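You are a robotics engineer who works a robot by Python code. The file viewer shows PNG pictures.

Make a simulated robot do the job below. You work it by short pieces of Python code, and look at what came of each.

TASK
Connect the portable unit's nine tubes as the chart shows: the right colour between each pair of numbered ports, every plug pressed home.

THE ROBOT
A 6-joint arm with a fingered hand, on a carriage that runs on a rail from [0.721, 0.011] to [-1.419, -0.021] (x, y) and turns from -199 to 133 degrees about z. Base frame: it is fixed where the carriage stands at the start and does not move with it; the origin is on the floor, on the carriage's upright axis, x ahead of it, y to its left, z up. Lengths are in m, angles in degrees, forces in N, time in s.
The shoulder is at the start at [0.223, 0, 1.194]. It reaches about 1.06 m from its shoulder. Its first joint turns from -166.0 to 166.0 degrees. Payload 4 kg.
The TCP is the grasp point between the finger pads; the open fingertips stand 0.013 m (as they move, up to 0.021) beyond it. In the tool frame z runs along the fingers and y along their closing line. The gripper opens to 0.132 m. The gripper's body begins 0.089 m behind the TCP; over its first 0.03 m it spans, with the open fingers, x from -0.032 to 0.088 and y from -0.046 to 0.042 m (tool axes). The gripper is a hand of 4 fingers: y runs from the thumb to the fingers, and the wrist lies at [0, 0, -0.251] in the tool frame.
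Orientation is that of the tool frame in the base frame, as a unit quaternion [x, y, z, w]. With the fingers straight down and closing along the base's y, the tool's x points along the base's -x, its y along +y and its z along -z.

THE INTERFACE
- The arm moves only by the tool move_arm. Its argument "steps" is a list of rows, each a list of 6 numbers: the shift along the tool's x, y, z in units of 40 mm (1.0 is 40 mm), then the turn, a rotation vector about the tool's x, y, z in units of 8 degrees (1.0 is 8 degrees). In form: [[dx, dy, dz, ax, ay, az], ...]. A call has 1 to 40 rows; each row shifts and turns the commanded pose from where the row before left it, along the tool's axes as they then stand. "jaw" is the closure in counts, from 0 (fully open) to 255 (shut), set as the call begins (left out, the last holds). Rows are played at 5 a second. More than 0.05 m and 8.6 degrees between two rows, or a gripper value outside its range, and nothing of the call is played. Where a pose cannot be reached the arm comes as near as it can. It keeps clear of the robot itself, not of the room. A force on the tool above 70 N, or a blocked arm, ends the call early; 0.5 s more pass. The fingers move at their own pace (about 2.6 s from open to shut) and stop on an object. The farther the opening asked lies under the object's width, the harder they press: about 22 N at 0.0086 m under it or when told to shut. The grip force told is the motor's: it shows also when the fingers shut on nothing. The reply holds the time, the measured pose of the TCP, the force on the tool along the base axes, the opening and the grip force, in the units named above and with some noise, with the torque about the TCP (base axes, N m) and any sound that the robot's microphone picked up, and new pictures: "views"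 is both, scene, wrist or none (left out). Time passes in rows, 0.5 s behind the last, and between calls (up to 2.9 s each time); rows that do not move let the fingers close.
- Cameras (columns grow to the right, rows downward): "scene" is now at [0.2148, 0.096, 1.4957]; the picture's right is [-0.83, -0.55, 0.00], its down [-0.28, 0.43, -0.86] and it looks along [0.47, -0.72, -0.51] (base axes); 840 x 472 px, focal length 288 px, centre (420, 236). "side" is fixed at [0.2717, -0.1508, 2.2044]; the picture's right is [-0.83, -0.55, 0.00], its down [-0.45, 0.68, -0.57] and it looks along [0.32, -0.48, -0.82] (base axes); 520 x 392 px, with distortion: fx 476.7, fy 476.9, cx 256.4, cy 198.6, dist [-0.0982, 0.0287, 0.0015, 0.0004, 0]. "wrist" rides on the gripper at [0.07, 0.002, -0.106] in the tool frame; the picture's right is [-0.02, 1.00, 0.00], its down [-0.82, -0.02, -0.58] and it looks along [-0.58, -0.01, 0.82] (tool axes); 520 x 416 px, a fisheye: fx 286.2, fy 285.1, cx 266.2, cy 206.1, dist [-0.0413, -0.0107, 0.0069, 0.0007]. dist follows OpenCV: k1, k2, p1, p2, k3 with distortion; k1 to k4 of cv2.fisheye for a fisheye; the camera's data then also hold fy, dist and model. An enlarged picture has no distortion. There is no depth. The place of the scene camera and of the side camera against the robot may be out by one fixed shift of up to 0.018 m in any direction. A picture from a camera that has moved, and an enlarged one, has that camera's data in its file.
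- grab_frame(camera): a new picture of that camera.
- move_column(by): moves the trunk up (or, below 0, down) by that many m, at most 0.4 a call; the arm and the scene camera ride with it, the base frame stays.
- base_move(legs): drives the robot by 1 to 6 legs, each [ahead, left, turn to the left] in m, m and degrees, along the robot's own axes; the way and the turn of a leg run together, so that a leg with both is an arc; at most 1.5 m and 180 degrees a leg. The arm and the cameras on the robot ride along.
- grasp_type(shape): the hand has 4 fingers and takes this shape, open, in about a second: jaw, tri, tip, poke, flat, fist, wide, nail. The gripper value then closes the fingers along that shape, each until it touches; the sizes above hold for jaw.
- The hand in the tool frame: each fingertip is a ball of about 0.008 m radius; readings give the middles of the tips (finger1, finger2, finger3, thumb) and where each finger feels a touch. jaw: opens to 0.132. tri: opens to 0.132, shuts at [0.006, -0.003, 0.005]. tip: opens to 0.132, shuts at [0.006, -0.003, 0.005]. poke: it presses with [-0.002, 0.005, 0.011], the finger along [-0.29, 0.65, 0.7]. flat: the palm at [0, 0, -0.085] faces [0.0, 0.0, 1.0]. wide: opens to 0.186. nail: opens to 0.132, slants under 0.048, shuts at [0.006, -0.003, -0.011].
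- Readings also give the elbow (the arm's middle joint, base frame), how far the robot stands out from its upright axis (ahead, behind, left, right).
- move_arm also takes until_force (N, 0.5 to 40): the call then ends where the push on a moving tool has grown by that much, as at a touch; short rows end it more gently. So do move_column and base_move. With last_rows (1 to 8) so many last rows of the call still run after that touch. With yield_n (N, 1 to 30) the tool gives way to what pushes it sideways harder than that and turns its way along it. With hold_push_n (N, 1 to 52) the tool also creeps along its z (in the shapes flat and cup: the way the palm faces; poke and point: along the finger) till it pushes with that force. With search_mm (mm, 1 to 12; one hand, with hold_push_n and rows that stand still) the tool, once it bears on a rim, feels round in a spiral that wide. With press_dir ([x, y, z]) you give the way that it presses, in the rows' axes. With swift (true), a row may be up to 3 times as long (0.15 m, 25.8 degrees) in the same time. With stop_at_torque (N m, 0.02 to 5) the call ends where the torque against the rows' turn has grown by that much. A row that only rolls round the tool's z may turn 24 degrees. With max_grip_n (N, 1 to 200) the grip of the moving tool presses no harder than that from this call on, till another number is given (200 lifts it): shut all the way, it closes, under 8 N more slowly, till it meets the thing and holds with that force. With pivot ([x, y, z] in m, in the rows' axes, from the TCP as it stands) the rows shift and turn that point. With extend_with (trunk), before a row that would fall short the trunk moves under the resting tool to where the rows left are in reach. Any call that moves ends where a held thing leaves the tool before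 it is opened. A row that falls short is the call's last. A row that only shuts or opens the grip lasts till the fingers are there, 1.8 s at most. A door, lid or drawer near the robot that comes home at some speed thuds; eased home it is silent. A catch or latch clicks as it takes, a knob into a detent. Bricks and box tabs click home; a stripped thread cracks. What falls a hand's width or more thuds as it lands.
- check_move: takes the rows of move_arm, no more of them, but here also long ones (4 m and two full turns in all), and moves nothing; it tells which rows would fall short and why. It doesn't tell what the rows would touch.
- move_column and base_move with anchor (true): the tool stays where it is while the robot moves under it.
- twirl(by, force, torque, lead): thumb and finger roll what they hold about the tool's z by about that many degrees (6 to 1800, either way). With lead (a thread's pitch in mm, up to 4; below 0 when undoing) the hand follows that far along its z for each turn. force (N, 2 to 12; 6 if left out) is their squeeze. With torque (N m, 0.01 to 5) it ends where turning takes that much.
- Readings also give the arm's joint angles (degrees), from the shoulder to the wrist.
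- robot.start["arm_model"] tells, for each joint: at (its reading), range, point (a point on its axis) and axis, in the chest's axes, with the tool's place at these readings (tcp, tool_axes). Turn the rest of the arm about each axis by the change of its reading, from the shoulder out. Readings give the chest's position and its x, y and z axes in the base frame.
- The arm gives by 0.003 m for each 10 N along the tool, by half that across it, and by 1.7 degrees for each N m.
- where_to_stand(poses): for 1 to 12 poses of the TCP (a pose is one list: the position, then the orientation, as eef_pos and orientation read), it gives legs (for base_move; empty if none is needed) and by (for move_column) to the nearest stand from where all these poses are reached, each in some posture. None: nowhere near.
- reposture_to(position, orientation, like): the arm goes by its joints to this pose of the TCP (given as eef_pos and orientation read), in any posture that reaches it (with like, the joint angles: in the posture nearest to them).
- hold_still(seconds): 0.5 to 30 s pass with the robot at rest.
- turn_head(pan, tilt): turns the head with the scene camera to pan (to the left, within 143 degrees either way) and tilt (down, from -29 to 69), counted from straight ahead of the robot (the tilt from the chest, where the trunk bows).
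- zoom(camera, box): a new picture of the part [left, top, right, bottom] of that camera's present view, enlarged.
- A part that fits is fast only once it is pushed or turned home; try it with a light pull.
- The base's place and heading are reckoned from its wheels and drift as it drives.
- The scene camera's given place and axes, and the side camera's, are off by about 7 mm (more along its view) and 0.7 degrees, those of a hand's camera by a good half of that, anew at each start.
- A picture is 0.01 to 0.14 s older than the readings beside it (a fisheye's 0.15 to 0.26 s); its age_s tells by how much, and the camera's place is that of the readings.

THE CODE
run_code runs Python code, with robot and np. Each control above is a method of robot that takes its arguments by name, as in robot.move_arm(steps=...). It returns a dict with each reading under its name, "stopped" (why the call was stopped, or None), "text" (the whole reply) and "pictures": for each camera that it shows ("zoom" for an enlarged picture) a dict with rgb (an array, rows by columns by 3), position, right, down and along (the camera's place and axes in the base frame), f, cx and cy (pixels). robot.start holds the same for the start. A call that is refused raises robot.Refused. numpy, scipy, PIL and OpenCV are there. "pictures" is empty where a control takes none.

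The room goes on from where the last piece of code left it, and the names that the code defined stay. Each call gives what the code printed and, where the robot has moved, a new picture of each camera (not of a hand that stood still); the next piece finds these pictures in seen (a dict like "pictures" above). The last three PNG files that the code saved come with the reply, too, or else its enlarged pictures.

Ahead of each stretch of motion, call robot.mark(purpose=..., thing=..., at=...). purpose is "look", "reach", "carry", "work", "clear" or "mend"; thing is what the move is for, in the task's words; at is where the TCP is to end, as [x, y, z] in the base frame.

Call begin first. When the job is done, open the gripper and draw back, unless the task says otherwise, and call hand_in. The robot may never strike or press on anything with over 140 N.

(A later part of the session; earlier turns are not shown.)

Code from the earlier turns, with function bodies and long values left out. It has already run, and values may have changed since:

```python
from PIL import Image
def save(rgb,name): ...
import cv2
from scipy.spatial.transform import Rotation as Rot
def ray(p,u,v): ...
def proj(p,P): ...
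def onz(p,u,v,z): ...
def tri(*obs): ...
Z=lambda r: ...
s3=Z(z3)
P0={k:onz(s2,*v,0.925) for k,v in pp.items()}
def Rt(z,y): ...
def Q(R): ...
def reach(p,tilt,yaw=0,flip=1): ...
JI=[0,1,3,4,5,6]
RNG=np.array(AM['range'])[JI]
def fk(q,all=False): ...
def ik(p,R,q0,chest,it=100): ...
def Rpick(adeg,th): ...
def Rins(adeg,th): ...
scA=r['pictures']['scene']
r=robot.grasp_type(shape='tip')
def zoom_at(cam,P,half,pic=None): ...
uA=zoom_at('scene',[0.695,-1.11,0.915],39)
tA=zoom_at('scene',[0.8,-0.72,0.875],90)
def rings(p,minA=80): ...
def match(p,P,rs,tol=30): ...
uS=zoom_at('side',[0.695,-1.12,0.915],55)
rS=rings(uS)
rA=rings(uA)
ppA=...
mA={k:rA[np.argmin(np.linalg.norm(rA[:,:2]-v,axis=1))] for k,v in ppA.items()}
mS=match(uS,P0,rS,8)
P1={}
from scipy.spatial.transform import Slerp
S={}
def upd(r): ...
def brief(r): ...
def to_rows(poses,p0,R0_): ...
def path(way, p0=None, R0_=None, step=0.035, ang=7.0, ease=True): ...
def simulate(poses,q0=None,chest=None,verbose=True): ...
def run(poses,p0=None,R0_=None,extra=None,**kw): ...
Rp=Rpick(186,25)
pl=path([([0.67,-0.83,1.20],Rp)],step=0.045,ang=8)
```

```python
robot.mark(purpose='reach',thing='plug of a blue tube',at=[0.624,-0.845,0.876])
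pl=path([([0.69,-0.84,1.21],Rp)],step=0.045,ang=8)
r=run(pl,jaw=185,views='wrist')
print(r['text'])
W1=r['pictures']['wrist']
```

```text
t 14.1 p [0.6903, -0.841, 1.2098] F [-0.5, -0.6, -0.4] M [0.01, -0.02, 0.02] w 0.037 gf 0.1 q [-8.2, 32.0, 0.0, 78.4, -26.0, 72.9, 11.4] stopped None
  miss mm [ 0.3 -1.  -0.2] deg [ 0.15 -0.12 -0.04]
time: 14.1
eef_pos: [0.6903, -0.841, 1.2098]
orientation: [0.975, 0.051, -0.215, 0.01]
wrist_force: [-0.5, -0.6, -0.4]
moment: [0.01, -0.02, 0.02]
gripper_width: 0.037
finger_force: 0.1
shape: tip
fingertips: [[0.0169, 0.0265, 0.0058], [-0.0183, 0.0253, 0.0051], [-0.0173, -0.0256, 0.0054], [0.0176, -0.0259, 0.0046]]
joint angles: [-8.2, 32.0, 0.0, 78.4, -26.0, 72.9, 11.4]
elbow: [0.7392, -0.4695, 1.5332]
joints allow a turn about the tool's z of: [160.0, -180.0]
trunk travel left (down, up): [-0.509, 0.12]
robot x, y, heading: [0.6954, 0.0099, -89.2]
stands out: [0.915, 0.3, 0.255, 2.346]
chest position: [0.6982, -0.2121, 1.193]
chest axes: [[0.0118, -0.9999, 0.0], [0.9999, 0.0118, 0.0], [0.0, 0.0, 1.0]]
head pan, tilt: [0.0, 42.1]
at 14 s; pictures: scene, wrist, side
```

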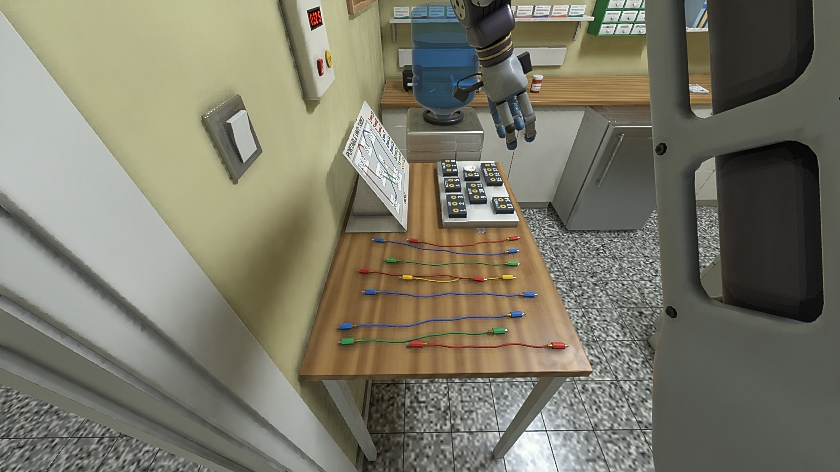

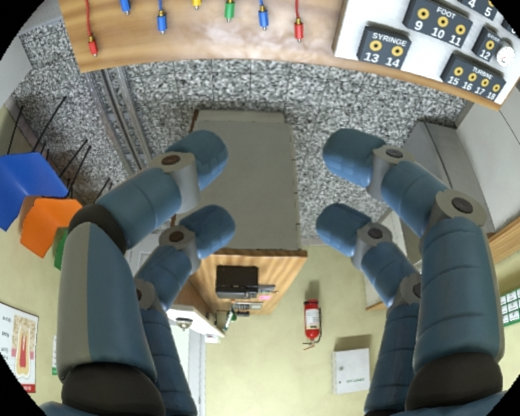

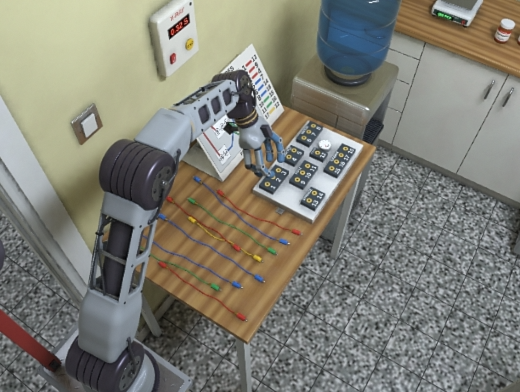

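```python
from PIL import ImageDraw
def T(x,y,z): return S['p']+S['R']@np.array([x,y,z])
h1=zoom_at('scene',T(0,0,-0.12),80)
im=Image.fromarray(h1['rgb']).resize((1680,944),Image.LANCZOS);d=ImageDraw.Draw(im)
for z in np.arange(0,-0.3,-0.025):
    for x in (-0.06,-0.04,-0.02,0,0.02,0.04,0.06):
        u,v=proj(h1,T(x,0,z))*2;d.ellipse([u-2,v-2,u+2,v+2],fill='red' if x else 'yellow')
    d.text((u-40,v-5),'%.3f'%z,fill='red')
for f in S['r']['fingertips']:
    u,v=proj(h1,T(*f))*2;d.ellipse([u-3,v-3,u+3,v+3],fill='lime')
im.crop((400,0,1300,944)).save('hand1.png')
h2=zoom_at('side',T(0,0,-0.15),65)
Image.fromarray(h2['rgb']).resize((1040,784),Image.LANCZOS).save('hand2.png')
W1a=Z(robot.zoom(camera='wrist',box=[340,0,500,110]));W1b=Z(robot.zoom(camera='wrist',box=[215,0,315,60]))
Image.fromarray(np.hstack([W1a['rgb'],W1b['rgb']])).save('w1.png')
```

```text
at 14 s; pictures: hand1.png, hand2.png, w1.png
```

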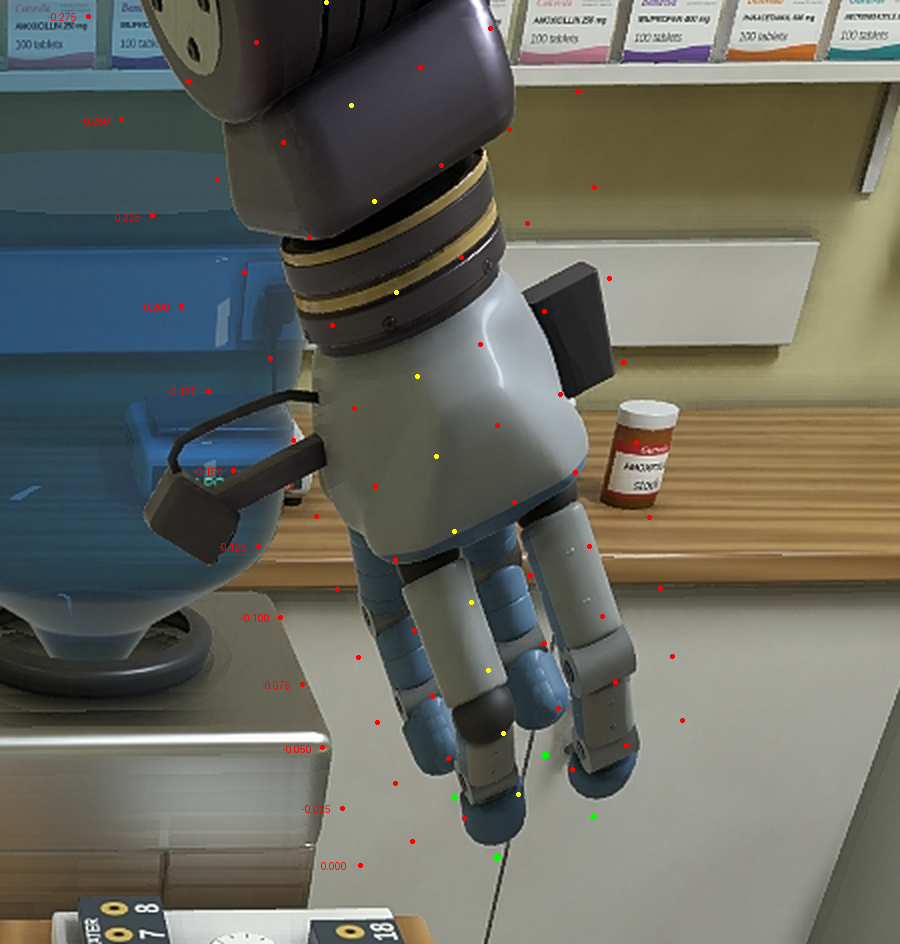

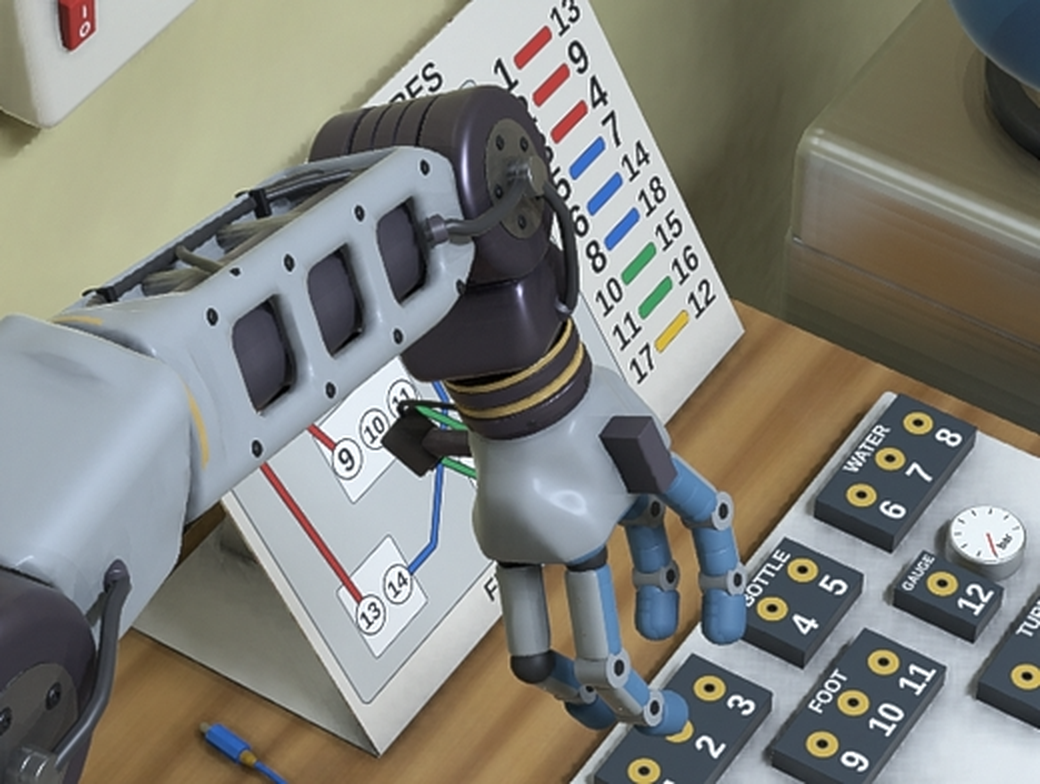

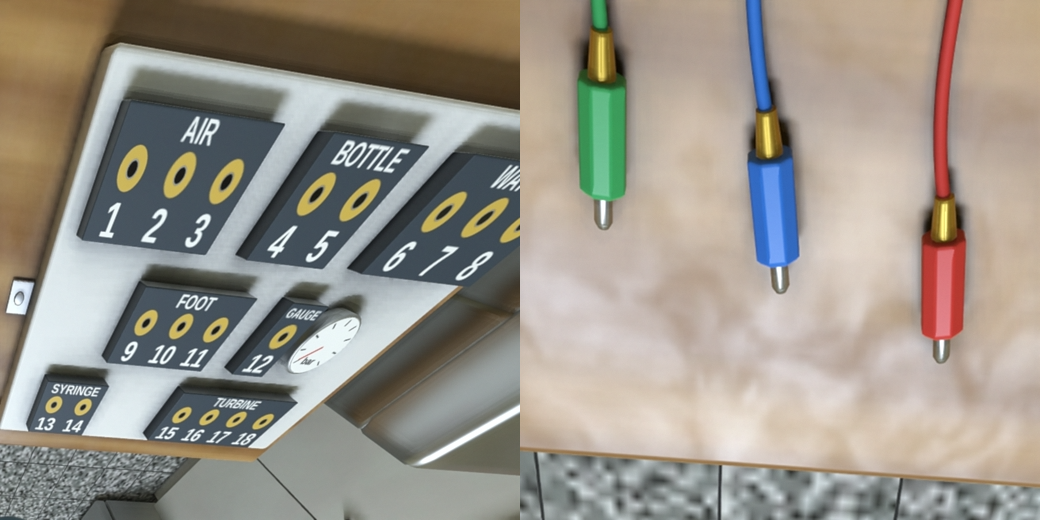

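```python
VIEWS=[]
def keep(name,pic):
    VIEWS.append(dict(name=name,pic=pic,p=S['p'].copy(),R=S['R'].copy()));return pic
keep('W1a',W1a);keep('W1b',W1b)
W1c=keep('W1c',Z(robot.zoom(camera='wrist',box=[360,20,480,110])))
r=upd(robot.move_column(by=-0.19));print(r['text'])
```

```text
time: 17.0
eef_pos: [0.6886, -0.8402, 1.0217]
orientation: [0.975, 0.052, -0.215, 0.011]
wrist_force: [-0.3, -0.2, 0.2]
moment: [0.03, -0.04, -0.01]
gripper_width: 0.037
finger_force: 0.1
shape: tip
fingertips: [[0.0169, 0.0265, 0.0058], [-0.0183, 0.0253, 0.0051], [-0.0173, -0.0256, 0.0054], [0.0176, -0.0259, 0.0046]]
joint angles: [-9.3, 20.6, 0.0, 96.8, -27.0, 67.0, 15.5]
elbow: [0.7319, -0.4828, 1.3877]
trunk travel left (down, up): [-0.319, 0.31]
robot x, y, heading: [0.6954, 0.0099, -89.2]
stands out: [0.914, 0.3, 0.255, 2.346]
chest position: [0.7002, -0.2984, 1.0047]
chest axes: [[0.0118, -0.9999, 0.0], [0.9999, 0.0118, 0.0], [0.0, 0.0, 1.0]]
head pan, tilt: [0.0, 42.1]
at 17 s; pictures: scene, wrist, side, 127_zoom.png
```

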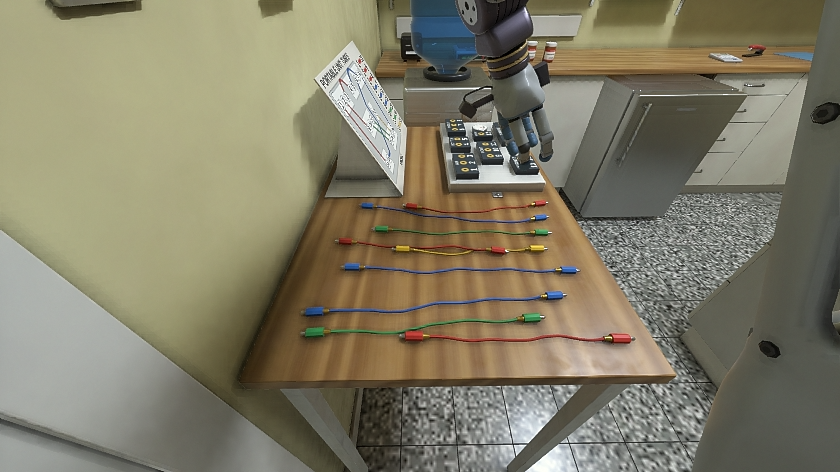

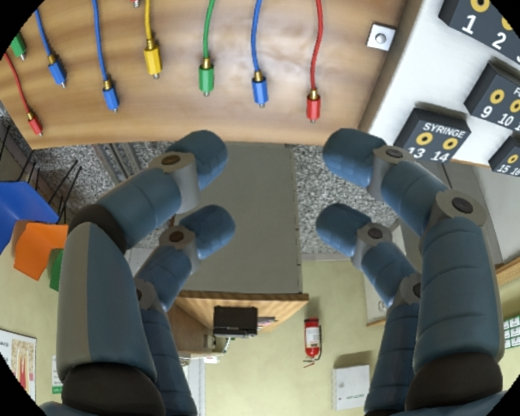

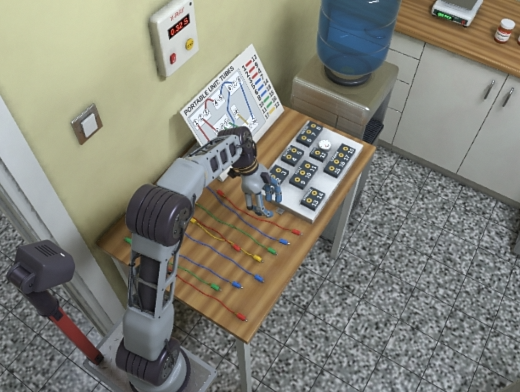

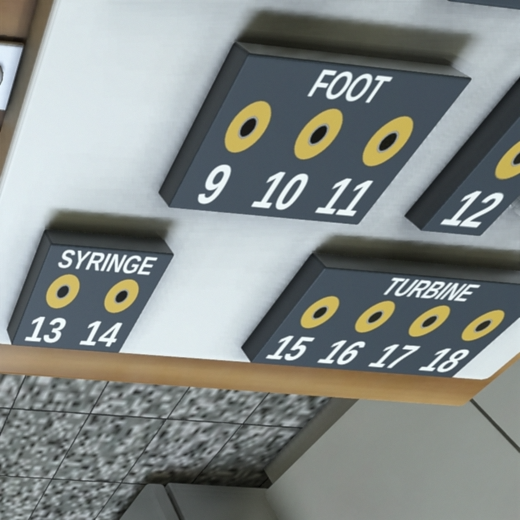

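```python
def wz(P,half,name=None):
    pic=S.get('wpic')
    c=S['p']+S['R']@np.array([0.07,0.002,-0.106])
    if pic is None or np.linalg.norm(pic['position']-c)>0.002 or S.get('wt')!=S['r']['time']:
        pic=robot.grab_frame(camera='wrist')['pictures']['wrist'];S['wpic']=pic;S['wt']=S['r']['time']
    u,v=proj(pic,P)
    box=[max(0,u-half),max(0,v-half),min(520,u+half),min(416,v+half)]
    z=Z(robot.zoom(camera='wrist',box=[float(x) for x in box]))
    if name:keep(name,z)
    return z
W2a=wz([0.624,-0.845,0.873],43,'W2a')
W2b=keep('W2b',Z(robot.zoom(camera='wrist',box=[400,0,520,170])))
W2c=keep('W2c',Z(robot.zoom(camera='wrist',box=[150,110,410,290])))
Image.fromarray(W2a['rgb']).resize((1040,1040),Image.LANCZOS).save('a.png')
Image.fromarray(W2b['rgb']).resize((1040,1040),Image.LANCZOS).save('b.png')
im=Image.fromarray(W2c['rgb']).resize((1040,1040),Image.LANCZOS);d=ImageDraw.Draw(im)
for f in S['r']['fingertips']:
    u,v=proj(W2c,T(*f))*2;rr=0.008/((T(*f)-W2c['position'])@W2c['along'])*W2c['f']*2;d.ellipse([u-rr,v-rr,u+rr,v+rr],outline='red')
im.save('c.png')
print(W2a['f'],W2a['cx'],W2a['cy'])
```

```text
1414.2 272.6 845.9
at 17 s; pictures: a.png, b.png, c.png
```

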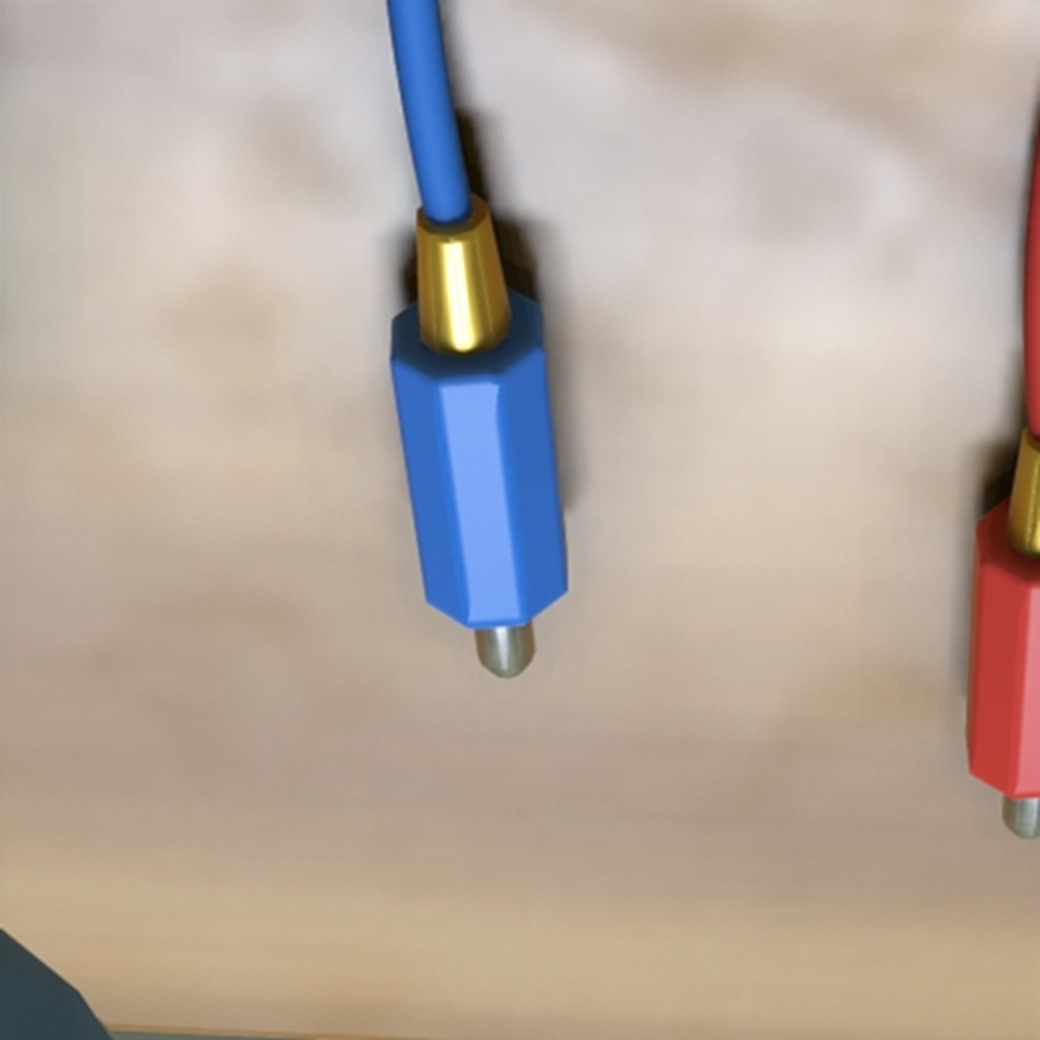

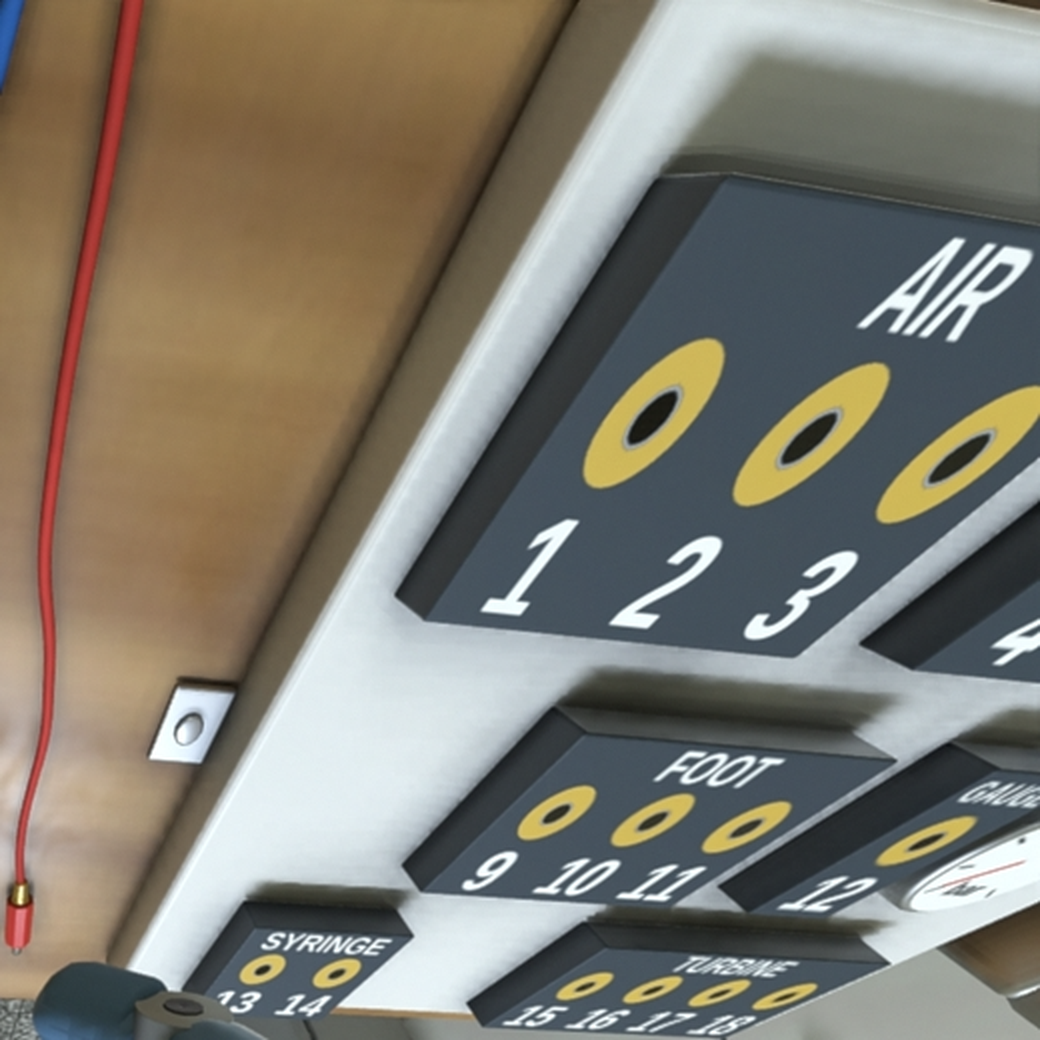

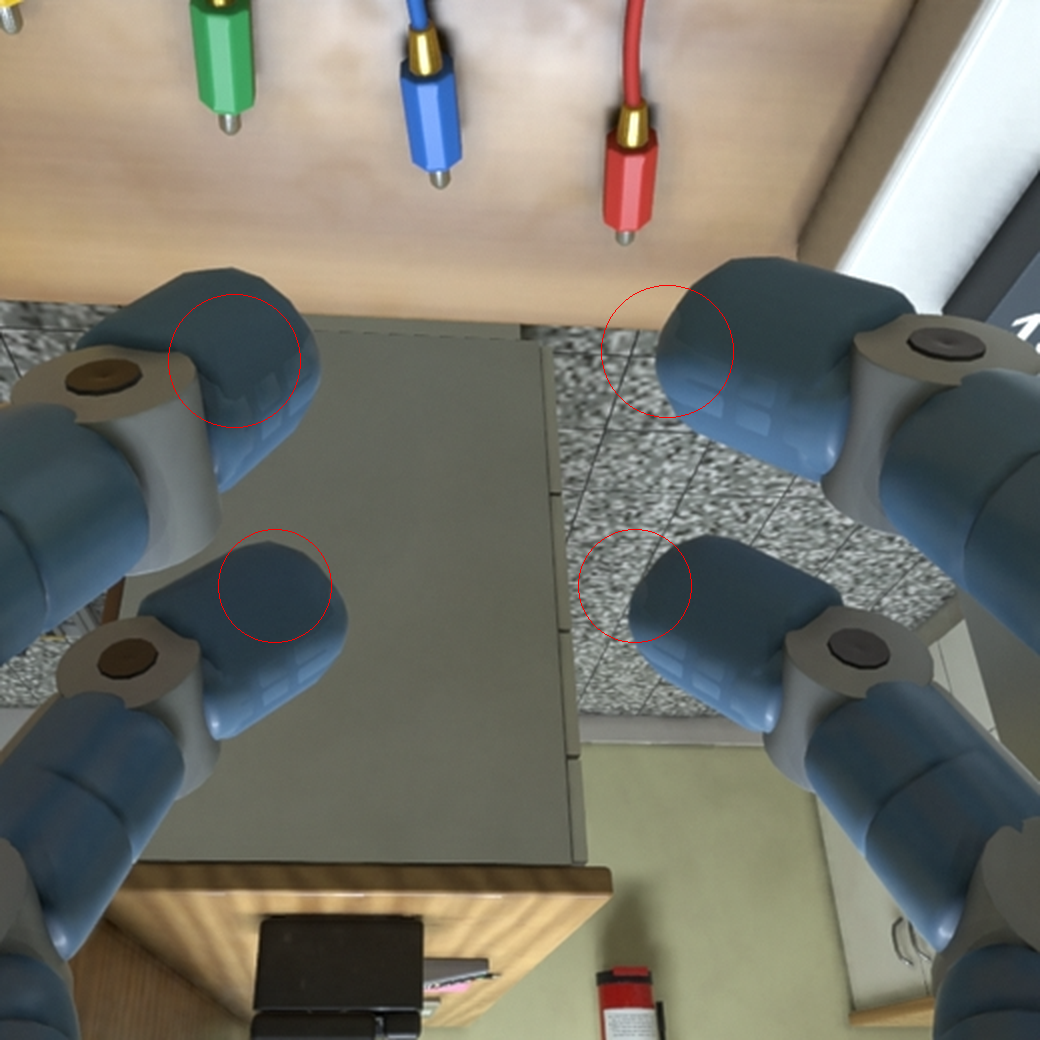

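```python
from scipy.optimize import least_squares
def corr(p,e):
    # e: shift (3) and rotation vector (3) in the camera's own axes
    B=np.column_stack([p['right'],p['down'],p['along']]);u_,s_,v_=np.linalg.svd(B);B=u_@v_
    q=dict(p);q['position']=np.array(p['position'])+B@e[:3]
    Bn=B@Rot.from_rotvec(e[3:6]).as_matrix();q['right'],q['down'],q['along']=Bn.T
    return q
def holes(p):
    # centres of the black holes inside the yellow rings
    im=np.asarray(p['rgb']).astype(np.uint8);hsv=cv2.cvtColor(im,cv2.COLOR_RGB2HSV)
    m=((hsv[...,0]>=15)&(hsv[...,0]<=32)&(hsv[...,1]>80)&(hsv[...,2]>90)).astype(np.uint8)
    cs,h=cv2.findContours(m,cv2.RETR_CCOMP,cv2.CHAIN_APPROX_NONE);out=[]
    for i,c in enumerate(cs):
        if h[0][i][3]!=-1 or len(c)<20 or h[0][i][2]==-1:continue
        A=cv2.contourArea(c)
        if A<80:continue
        e=cv2.fitEllipse(c);Ae=np.pi*e[1][0]*e[1][1]/4
        if abs(A/Ae-1)>0.06:continue
        j=h[0][i][2];best=None
        while j!=-1:
            if best is None or cv2.contourArea(cs[j])>cv2.contourArea(best):best=cs[j]
            j=h[0][j][0]
        M=cv2.moments(best)
        if M['m00']>0.04*A and M['m00']<0.35*A:
            ci=np.array([M['m10']/M['m00'],M['m01']/M['m00']]);co=np.array(e[0])
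            if np.linalg.norm(ci-co)<0.12*max(e[1]):out.append((*(ci+0.15*(ci-co)+0.5),max(e[1]),min(e[1])))
    return np.array(out).reshape(-1,4)
OBS=[]  # (camera, picture, view id, point key, uv)
def add_ports(cam,p,vid,P,e=np.zeros(6),tol=8):
    rs=holes(p)
    if len(rs)==0:return {}
    pc=corr(p,e);H,W=p['rgb'].shape[:2]
    vis={k:v for k,v in P.items() if (v-pc['position'])@pc['along']>0.02 and -20<proj(pc,v)[0]<W+20 and -20<proj(pc,v)[1]<H+20}
    m=match(pc,vis,rs,tol)
    for k,v in m.items():OBS.append((cam,p,vid,k,v[:2]))
    return m
for k in mA:OBS.append(('scene',uA,'uA',k,mA[k][:2]));OBS.append(('side',uS,'uS',k,mS[k][:2]))
def add_manual(cam,p,vid,d,sc=1):
    rs=holes(p)
    for k,uv in d.items():
        uv=np.array(uv)/sc;i=np.argmin(np.linalg.norm(rs[:,:2]-uv,axis=1))
        if np.linalg.norm(rs[i,:2]-uv)<5:OBS.append((cam,p,vid,k,rs[i,:2]))
        else:print('missing',vid,k)
add_manual('wrist',W1a,'W1',{1:(132,168),2:(179,175),3:(227,181),4:(316,193),5:(360,200),6:(443,213),7:(485,218),9:(145,322),10:(181,326),11:(216,329),12:(283,337)})
add_manual('wrist',W1c,'W1',{9:(248,127),10:(318,134),11:(388,141),13:(63,292),14:(121,296),15:(320,312),16:(375,317),17:(429,321),18:(483,325)})
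add_manual('wrist',W2b,'W2',{1:(654,415),2:(811,436),9:(556,813),10:(654,820),11:(747,827),12:(927,841),13:(262,970),14:(336,973),15:(585,986),16:(652,990),17:(720,993),18:(785,997)},2)
# finger joint screws (tool frame)
FOBS=[(W2c,S['p'].copy(),S['R'].copy(),np.array([(103,377),(946,344),(127,657),(859,649)])/2)]
def ba(verbose=True):
    vids=sorted({o[2] for o in OBS if o[0]=='wrist'})
    def unpack(x):
        E={'wrist':x[0:6],'scene':x[6:12],'side':x[12:18]};z=x[18]
        P={k:np.r_[x[19+2*(k-1):21+2*(k-1)],z] for k in range(1,19)}
        F=x[55:58];V={v:x[58+6*i:64+6*i] for i,v in enumerate(vids)}
        return E,P,F,V
    def res(x):
        E,P,F,V=unpack(x);r=[];cache={}
        for cam,p,vid,k,uv in OBS:
            if id(p) not in cache:cache[id(p)]=corr(p,E[cam]+(V[vid] if cam=='wrist' else 0))
            r+=list((proj(cache[id(p)],P[k])-uv)/0.6)
        for p,tp,tR,uv in FOBS:
            pc=corr(p,E['wrist'])
            for (dx,sy),u in zip([(0,-1),(0,1),(-0.0352,-1),(-0.0352,1)],uv):
                r+=list((proj(pc,tp+tR@np.array([F[0]+dx,sy*F[1],F[2]]))-u)/2.5)
        r+=list(E['wrist']/([0.004]*3+[0.006]*3))+list(E['scene']/([0.012]*3+[0.012]*3))+list(E['side']/([0.014]*3+[0.014]*3))
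        r+=list((F-[0.027,0.04,-0.01])/[0.002,0.01,0.01])
        for v in V.values():r+=list(v/([0.0004]*3+[0.0015]*3))
        return np.array(r)
    x0=np.r_[np.zeros(18),0.915,np.array([P1[k][:2] for k in range(1,19)]).ravel(),0.027,0.04,-0.01,np.zeros(6*len(vids))]
    s=least_squares(res,x0,x_scale=0.001,loss='soft_l1',f_scale=2.0)
    E,P,F,V=unpack(s.x);sd=np.sqrt(np.diag(np.linalg.inv(s.jac.T@s.jac)))
    if verbose:
        print('rms',np.sqrt(np.mean(s.fun**2)).round(2),'max',np.abs(s.fun).max().round(1),'F',F)
        for c in E:print(c,(E[c][:3]*1000).round(1),np.degrees(E[c][3:]).round(2))
        print('sd wrist',(sd[:3]*1000).round(1),np.degrees(sd[3:6]).round(2),'z',sd[18].round(4),'p8',sd[33:35])
        for v in V:print(v,(V[v][:3]*1000).round(1),np.degrees(V[v][3:]).round(2))
    return E,P
E,PORT=ba()
for k in PORT:print(k,PORT[k])
```

```text
rms 0.7 max 6.7 F [ 0.0272  0.0393 -0.0204]
wrist [-5.9  0.   2.2] [-0.31 -0.17 -0.45]
scene [-2.7  3.6 12.2] [-0.13  0.2   0.71]
side [-0.9 -8.4 -9.6] [-0.1  -0.29  0.11]
sd wrist [0.8 2.6 3.3] [0.18 0.26 0.18] z 0.0038 p8 [0.0036 0.003 ]
W1 [-0.5  0.1  0.3] [-0.07 -0.04 -0.09]
W2 [ 0.4 -0.1 -0.3] [0.04 0.03 0.04]
1 [ 0.7835 -0.9758  0.9131]
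2 [ 0.7839 -1.0119  0.9131]
3 [ 0.7842 -1.048   0.9131]
4 [ 0.785  -1.12    0.9131]
5 [ 0.7854 -1.1559  0.9131]
6 [ 0.7861 -1.2277  0.9131]
7 [ 0.7865 -1.2637  0.9131]
8 [ 0.7871 -1.2998  0.9131]
9 [ 0.7079 -1.0488  0.9131]
10 [ 0.7083 -1.085   0.9131]
11 [ 0.7087 -1.121   0.9131]
12 [ 0.7097 -1.193   0.9131]
13 [ 0.6308 -0.9957  0.9131]
14 [ 0.6312 -1.0318  0.9131]
15 [ 0.6327 -1.1579  0.9131]
16 [ 0.6332 -1.1938  0.9131]
17 [ 0.6336 -1.2299  0.9131]
18 [ 0.6341 -1.2658  0.9131]
at 17 s; pictures: none, as the robot has not moved
```

```python
def cmask(rgb,col):
    hsv=cv2.cvtColor(np.asarray(rgb).astype(np.uint8),cv2.COLOR_RGB2HSV);h,s,v=[hsv[...,i].astype(int) for i in range(3)]
    if col=='blue':m=(h>=100)&(h<=120)&(s>70)&(v>75)
    if col=='red':m=((h<=7)|(h>=170))&(s>70)&(v>60)
    if col=='green':m=(h>=50)&(h<=85)&(s>60)&(v>50)
    if col=='yellow':m=(h>=20)&(h<=33)&(s>110)&(v>110)
    return m.astype(np.uint8)
def projN(p,X):
    d=np.asarray(X)-p['position'];z=d@p['along']
    return np.column_stack([p['cx']+p['f']*(d@p['right'])/z,p['cy']+p['f']*(d@p['down'])/z])
def prism(c,Rm,w,L):
    # Rm columns: axis toward the pin, side, up
    a=np.radians(22.5+45*np.arange(8));r=w/2/np.cos(np.radians(22.5))
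    V=np.array([[s*L/2,r*np.cos(t),r*np.sin(t)] for s in (-1,1) for t in a])
    return np.asarray(c)+V@Rm.T
def sdist(uv,pts):
    from scipy.spatial import ConvexHull
    eq=ConvexHull(uv).equations
    return (pts@eq[:,:2].T+eq[:,2]).max(1)
def contour(p,col,seed,k=0):
    m=cmask(p['rgb'],col)
    if k:m=cv2.morphologyEx(m,cv2.MORPH_OPEN,np.ones((k,k),np.uint8))
    cs,_=cv2.findContours(m,cv2.RETR_EXTERNAL,cv2.CHAIN_APPROX_NONE)
    c=max(cs,key=lambda c:cv2.pointPolygonTest(c,(float(seed[0]),float(seed[1])),True))
    return c[:,0,:].astype(float)+0.5
def Rz(a):return Rot.from_euler('z',a,degrees=True).as_matrix()
pa=corr(W2a,E['wrist']);pb=corr(W1b,E['wrist'])
ca=contour(W2a,'blue',(240,245));cb=contour(W1b,'blue',(255,205))
def res(x):
    V=prism(x[:3],Rz(x[3]),x[4],x[5])
    return np.r_[sdist(projN(pa,V),ca),sdist(projN(pb,V),cb)]+0.5
s=least_squares(res,[0.628,-0.842,0.87,190,0.014,0.026],x_scale=[.001,.001,.001,1,.001,.001],loss='cauchy',f_scale=1.0)
print(s.x,np.median(np.abs(s.fun)))
c=s.x[:3];ax=Rz(s.x[3])[:,0]
for nm,o in dict(pin=((507/2,672/2),(261,290)),sleeve=((452/2,212/2),(247,112))).items():
    X,e=tri((pa,*o[0]),(pb,*o[1]));print(nm,X,e,(X-c)@ax)
def overlay(p,c,Rm,w,L,name,sc=2,extra=None):
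    im=Image.fromarray(p['rgb']);im=im.resize((im.width*sc,im.height*sc),Image.LANCZOS);d=ImageDraw.Draw(im)
    uv=projN(p,prism(c,Rm,w,L))*sc
    for i in range(8):
        for a,b in ((i,(i+1)%8),(8+i,8+(i+1)%8),(i,8+i)):d.line([*uv[a],*uv[b]],fill='white')
    for X in [np.array(c)+Rm[:,0]*(L/2+0.010),np.array(c)-Rm[:,0]*(L/2+0.010)]+(extra or []):
        u,v=projN(p,[X])[0]*sc;d.ellipse([u-3,v-3,u+3,v+3],fill='magenta')
    if name:im.save(name)
    return im
overlay(pa,c,Rz(s.x[3]),s.x[4],s.x[5],'a.png');overlay(pb,c,Rz(s.x[3]),s.x[4],s.x[5],'b.png')
```

```text
[ -1.4529  -1.1986   0.8688 189.9499  -0.0129   4.2479] 4.859559592592788
pin [ 0.613  -0.8382  0.8783] [0.0011, 0.0011] -2.0970683771060328
sleeve [ 0.6547 -0.8309  0.8746] [0.0013, 0.0013] -2.1394254410703066
at 17 s; pictures: a.png, b.png
```

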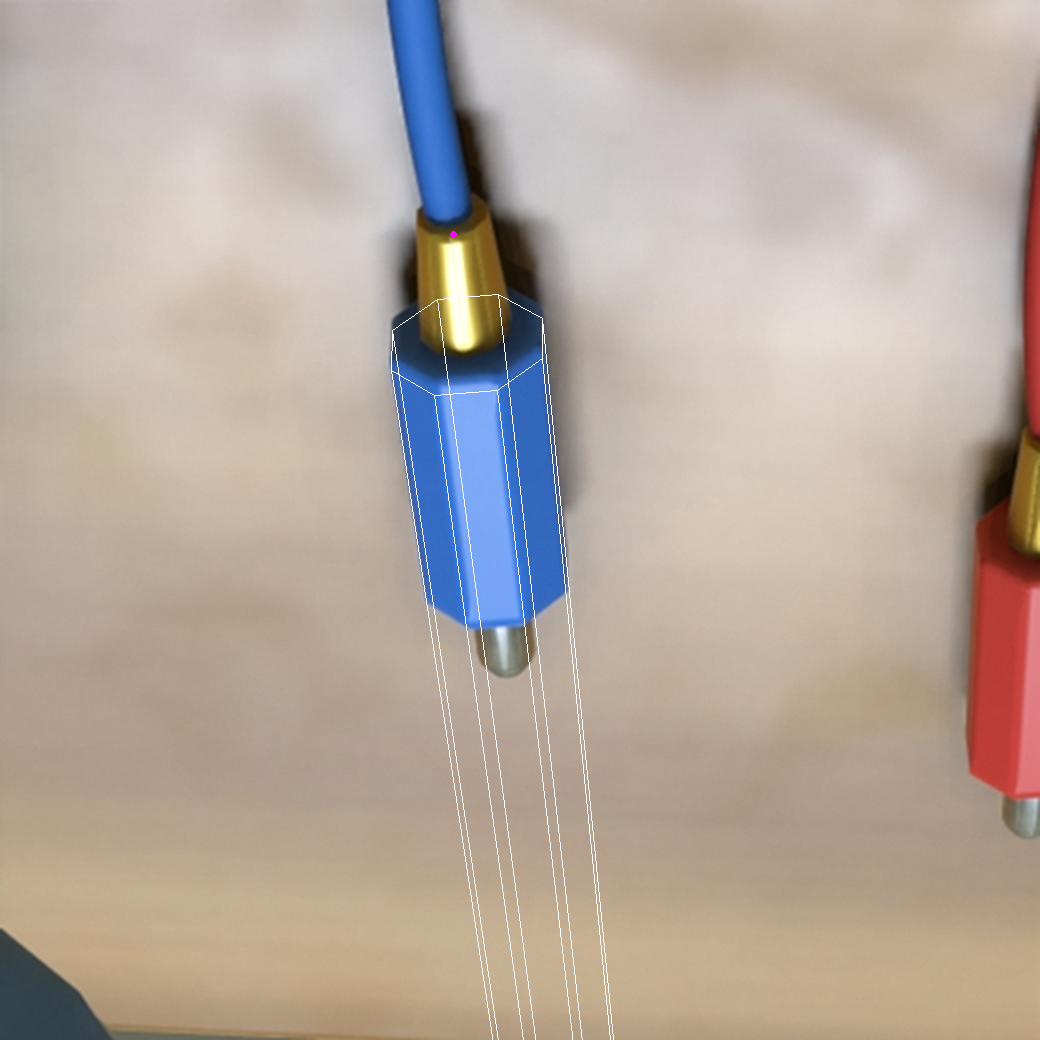

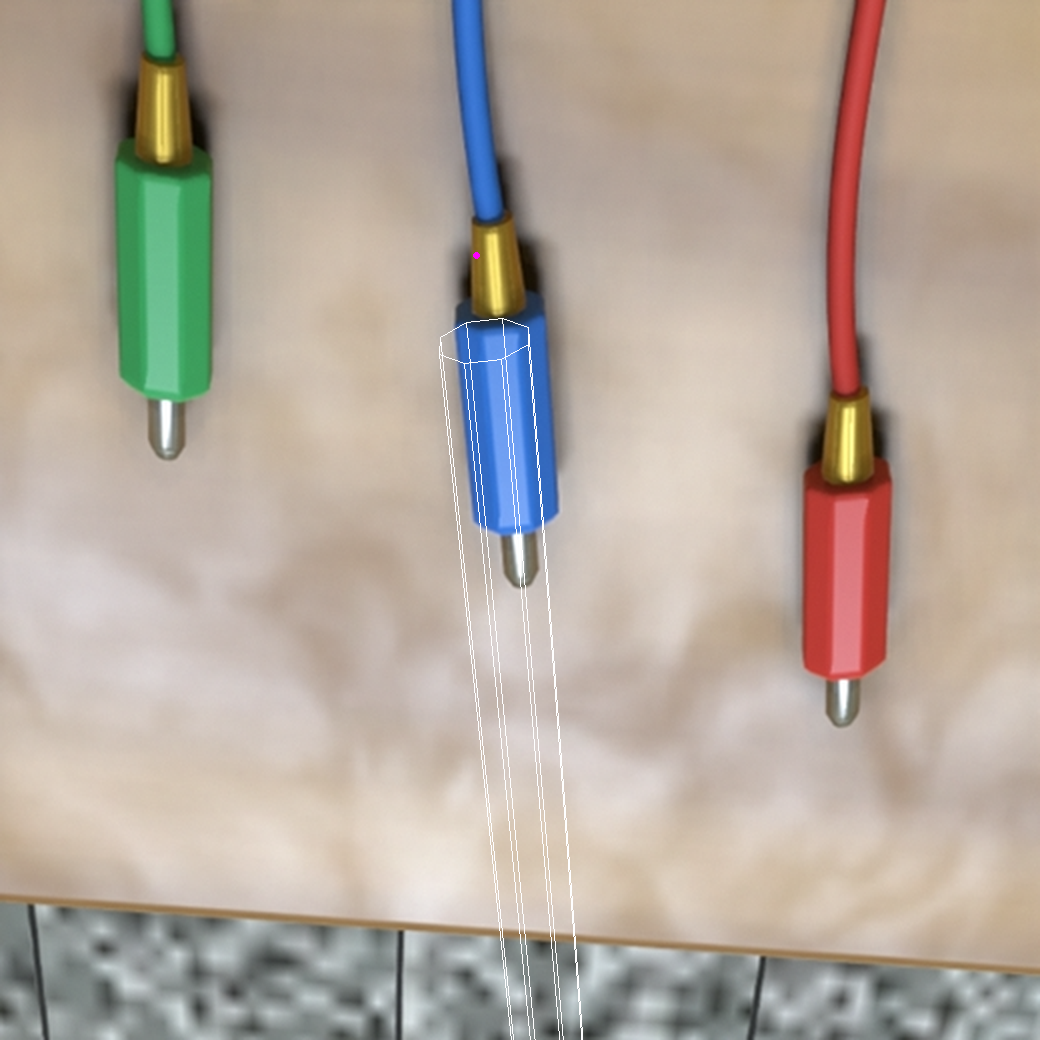

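```python
def body_contour(p,col,seed,k):
    m=cmask(p['rgb'],col)
    m=cv2.morphologyEx(m,cv2.MORPH_CLOSE,np.ones((3,3),np.uint8))
    mo=cv2.morphologyEx(m,cv2.MORPH_OPEN,cv2.getStructuringElement(cv2.MORPH_ELLIPSE,(k,k)))
    m=m&cv2.dilate(mo,np.ones((7,7),np.uint8))
    cs,_=cv2.findContours(m,cv2.RETR_EXTERNAL,cv2.CHAIN_APPROX_NONE)
    c=max(cs,key=lambda c:cv2.pointPolygonTest(c,(float(seed[0]),float(seed[1])),True))
    return c[:,0,:].astype(float)+0.5
for p_,seed,k in ((pa,(240,245),31),(pb,(255,205),21)):
    cc=body_contour(p_,'blue',seed,k)
    for z in (0.868,0.875):
        c0=onz(p_,*cc.mean(0),z)
        f=lambda x:sdist(projN(p_,prism([x[0],x[1],z],Rz(x[2]),x[3],x[4])),cc)+0.5
        s=least_squares(f,[c0[0],c0[1],190,0.013,0.026],x_scale=[.001,.001,1,.001,.001],loss='soft_l1',f_scale=0.5)
        s=least_squares(f,s.x,x_scale=[.001,.001,1,.001,.001],loss='cauchy',f_scale=0.7)
        print(z,s.x,np.median(np.abs(s.fun)))
    if p_ is pa:overlay(pa,[s.x[0],s.x[1],z],Rz(s.x[2]),s.x[3],s.x[4],'a.png')
s3c=corr(s3,E['side']);tAc=corr(tA,E['scene'])
print(tri((s3c,429,187),(tAc,568,149)),tri((pa,240,240),(tAc,568,149)),tri((pa,240,240),(s3c,429,187)))
pbb=corr(W2b,E['wrist']);uAc=corr(uA,E['scene']);uSc=corr(uS,E['side'])
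print('screw',tri((pbb,188/2,728/2),(tAc,486,93),(uSc,154,356)))
print('block base corner',tri((pbb,396/2,596/2),(uAc,352,409)),tri((uSc,130,299),(uAc,352,409)))
```

```text
0.868 [  0.6247  -0.8341 190.1246   0.013    0.0204] 0.391965157208233
0.875 [  0.63    -0.8338 190.1246   0.0126   0.0197] 0.3919668365039737
0.868 [  0.6289  -0.8361 189.8512   0.0131   0.023 ] 0.3162717982225445
0.875 [  0.6317  -0.8359 189.8512   0.0129   0.0226] 0.31627177538541673
(array([ 0.6299, -0.835 ,  0.8726]), [0.0001, 0.0001]) (array([ 0.6306, -0.8333,  0.8747]), [0.0003, 0.0003]) (array([ 0.6296, -0.8337,  0.874 ]), [0.0004, 0.0004])
screw (array([ 0.7052, -0.9289,  0.873 ]), [0.0004, 0.0001, 0.0005])
block base corner (array([ 0.7502, -0.9566,  0.8976]), [0.0001, 0.0001]) (array([ 0.7506, -0.9571,  0.8981]), [0.0009, 0.0009])
at 17 s; pictures: a.png
```

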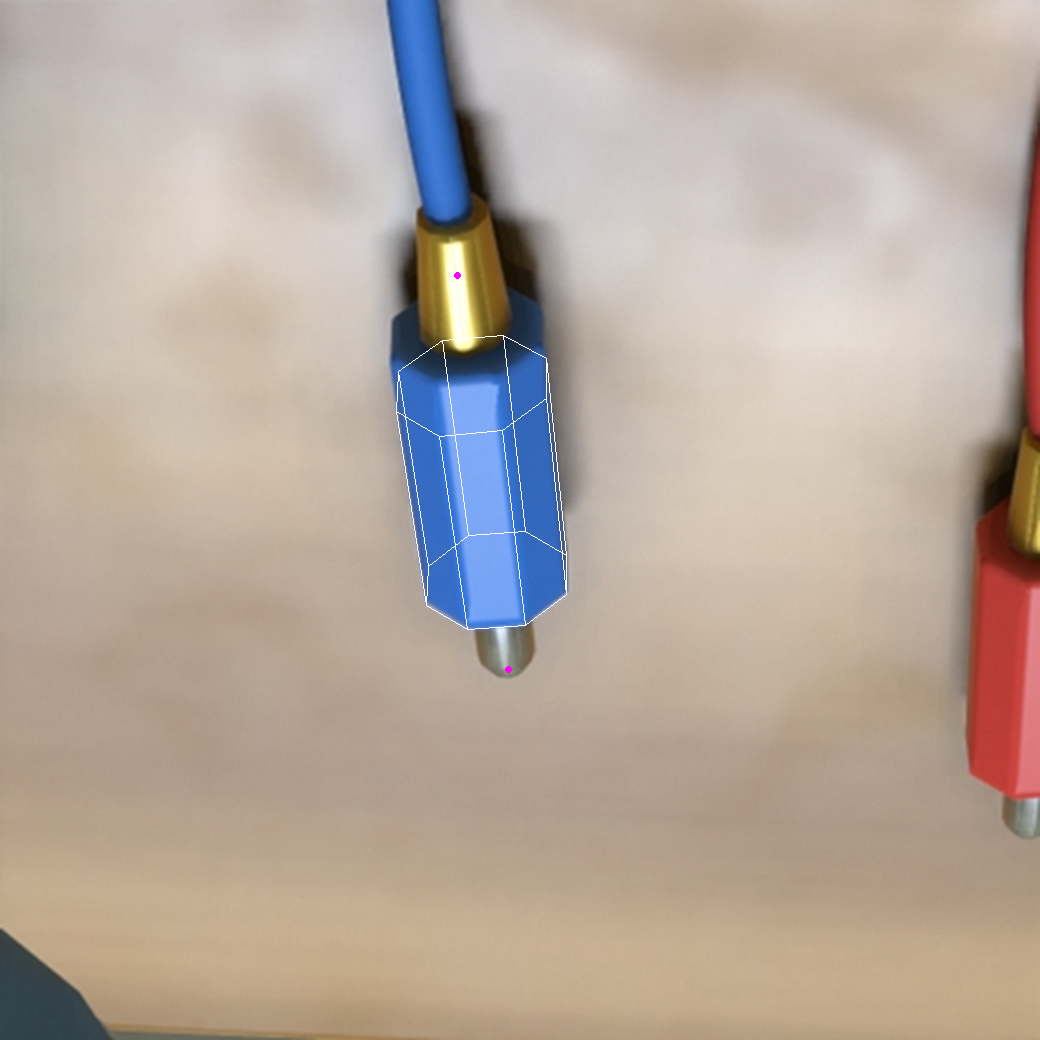

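```python
PINCH=np.array([-0.0178,0,0.0052]);PW=0.0128;PL=0.025;PINL=0.011
def adir(a):return np.array([np.cos(np.radians(a)),np.sin(np.radians(a)),0])
def tcp_for(pinch,R):return np.array(pinch)-R@PINCH
a_=190.1;front=np.array([0.6203,-0.8355,0.874])
Rg=Rpick(a_,0);pin=front-0.0175*adir(a_)
g=tcp_for(pin+[0,0,0.0015],Rg);print(g)
pl=path([(g+[0.008,0,0.07],Rpick(a_,5)),(g+[0,0,0.025],Rg)],step=0.025,ang=6)
simulate(pl)
robot.mark(purpose='reach',thing='plug of a blue tube',at=list(g))
r=run(pl)
W3a=wz(front,45,'W3a');p_=corr(W3a,E['wrist'])
overlay(p_,front-PL/2*adir(a_),Rz(a_),PW,PL,'a.png')
```

```text
[ 0.6551 -0.8293  0.8807]
n 7 ok True err 0.0 
 min [ -9.  20.  97. -27.  50. -15.] max [  6.  26. 105.   0.  67.  16.] maxstep [3. 2. 2. 6. 4. 7.] end [  6.  26. 105.   0.  50. -15.]
t 18.9 p [0.6533, -0.8316, 0.9048] F [-0.4, 0.0, 0.4] M [0.02, 0.02, -0.03] w 0.037 gf 0.2 q [5.8, 25.9, 0.0, 104.2, 0.1, 49.6, -15.1] stopped None
  miss mm [-1.8 -2.3 -0.9] deg [-0.23 -0.02 -0.23]
at 19 s; pictures: scene, wrist, side, a.png
```

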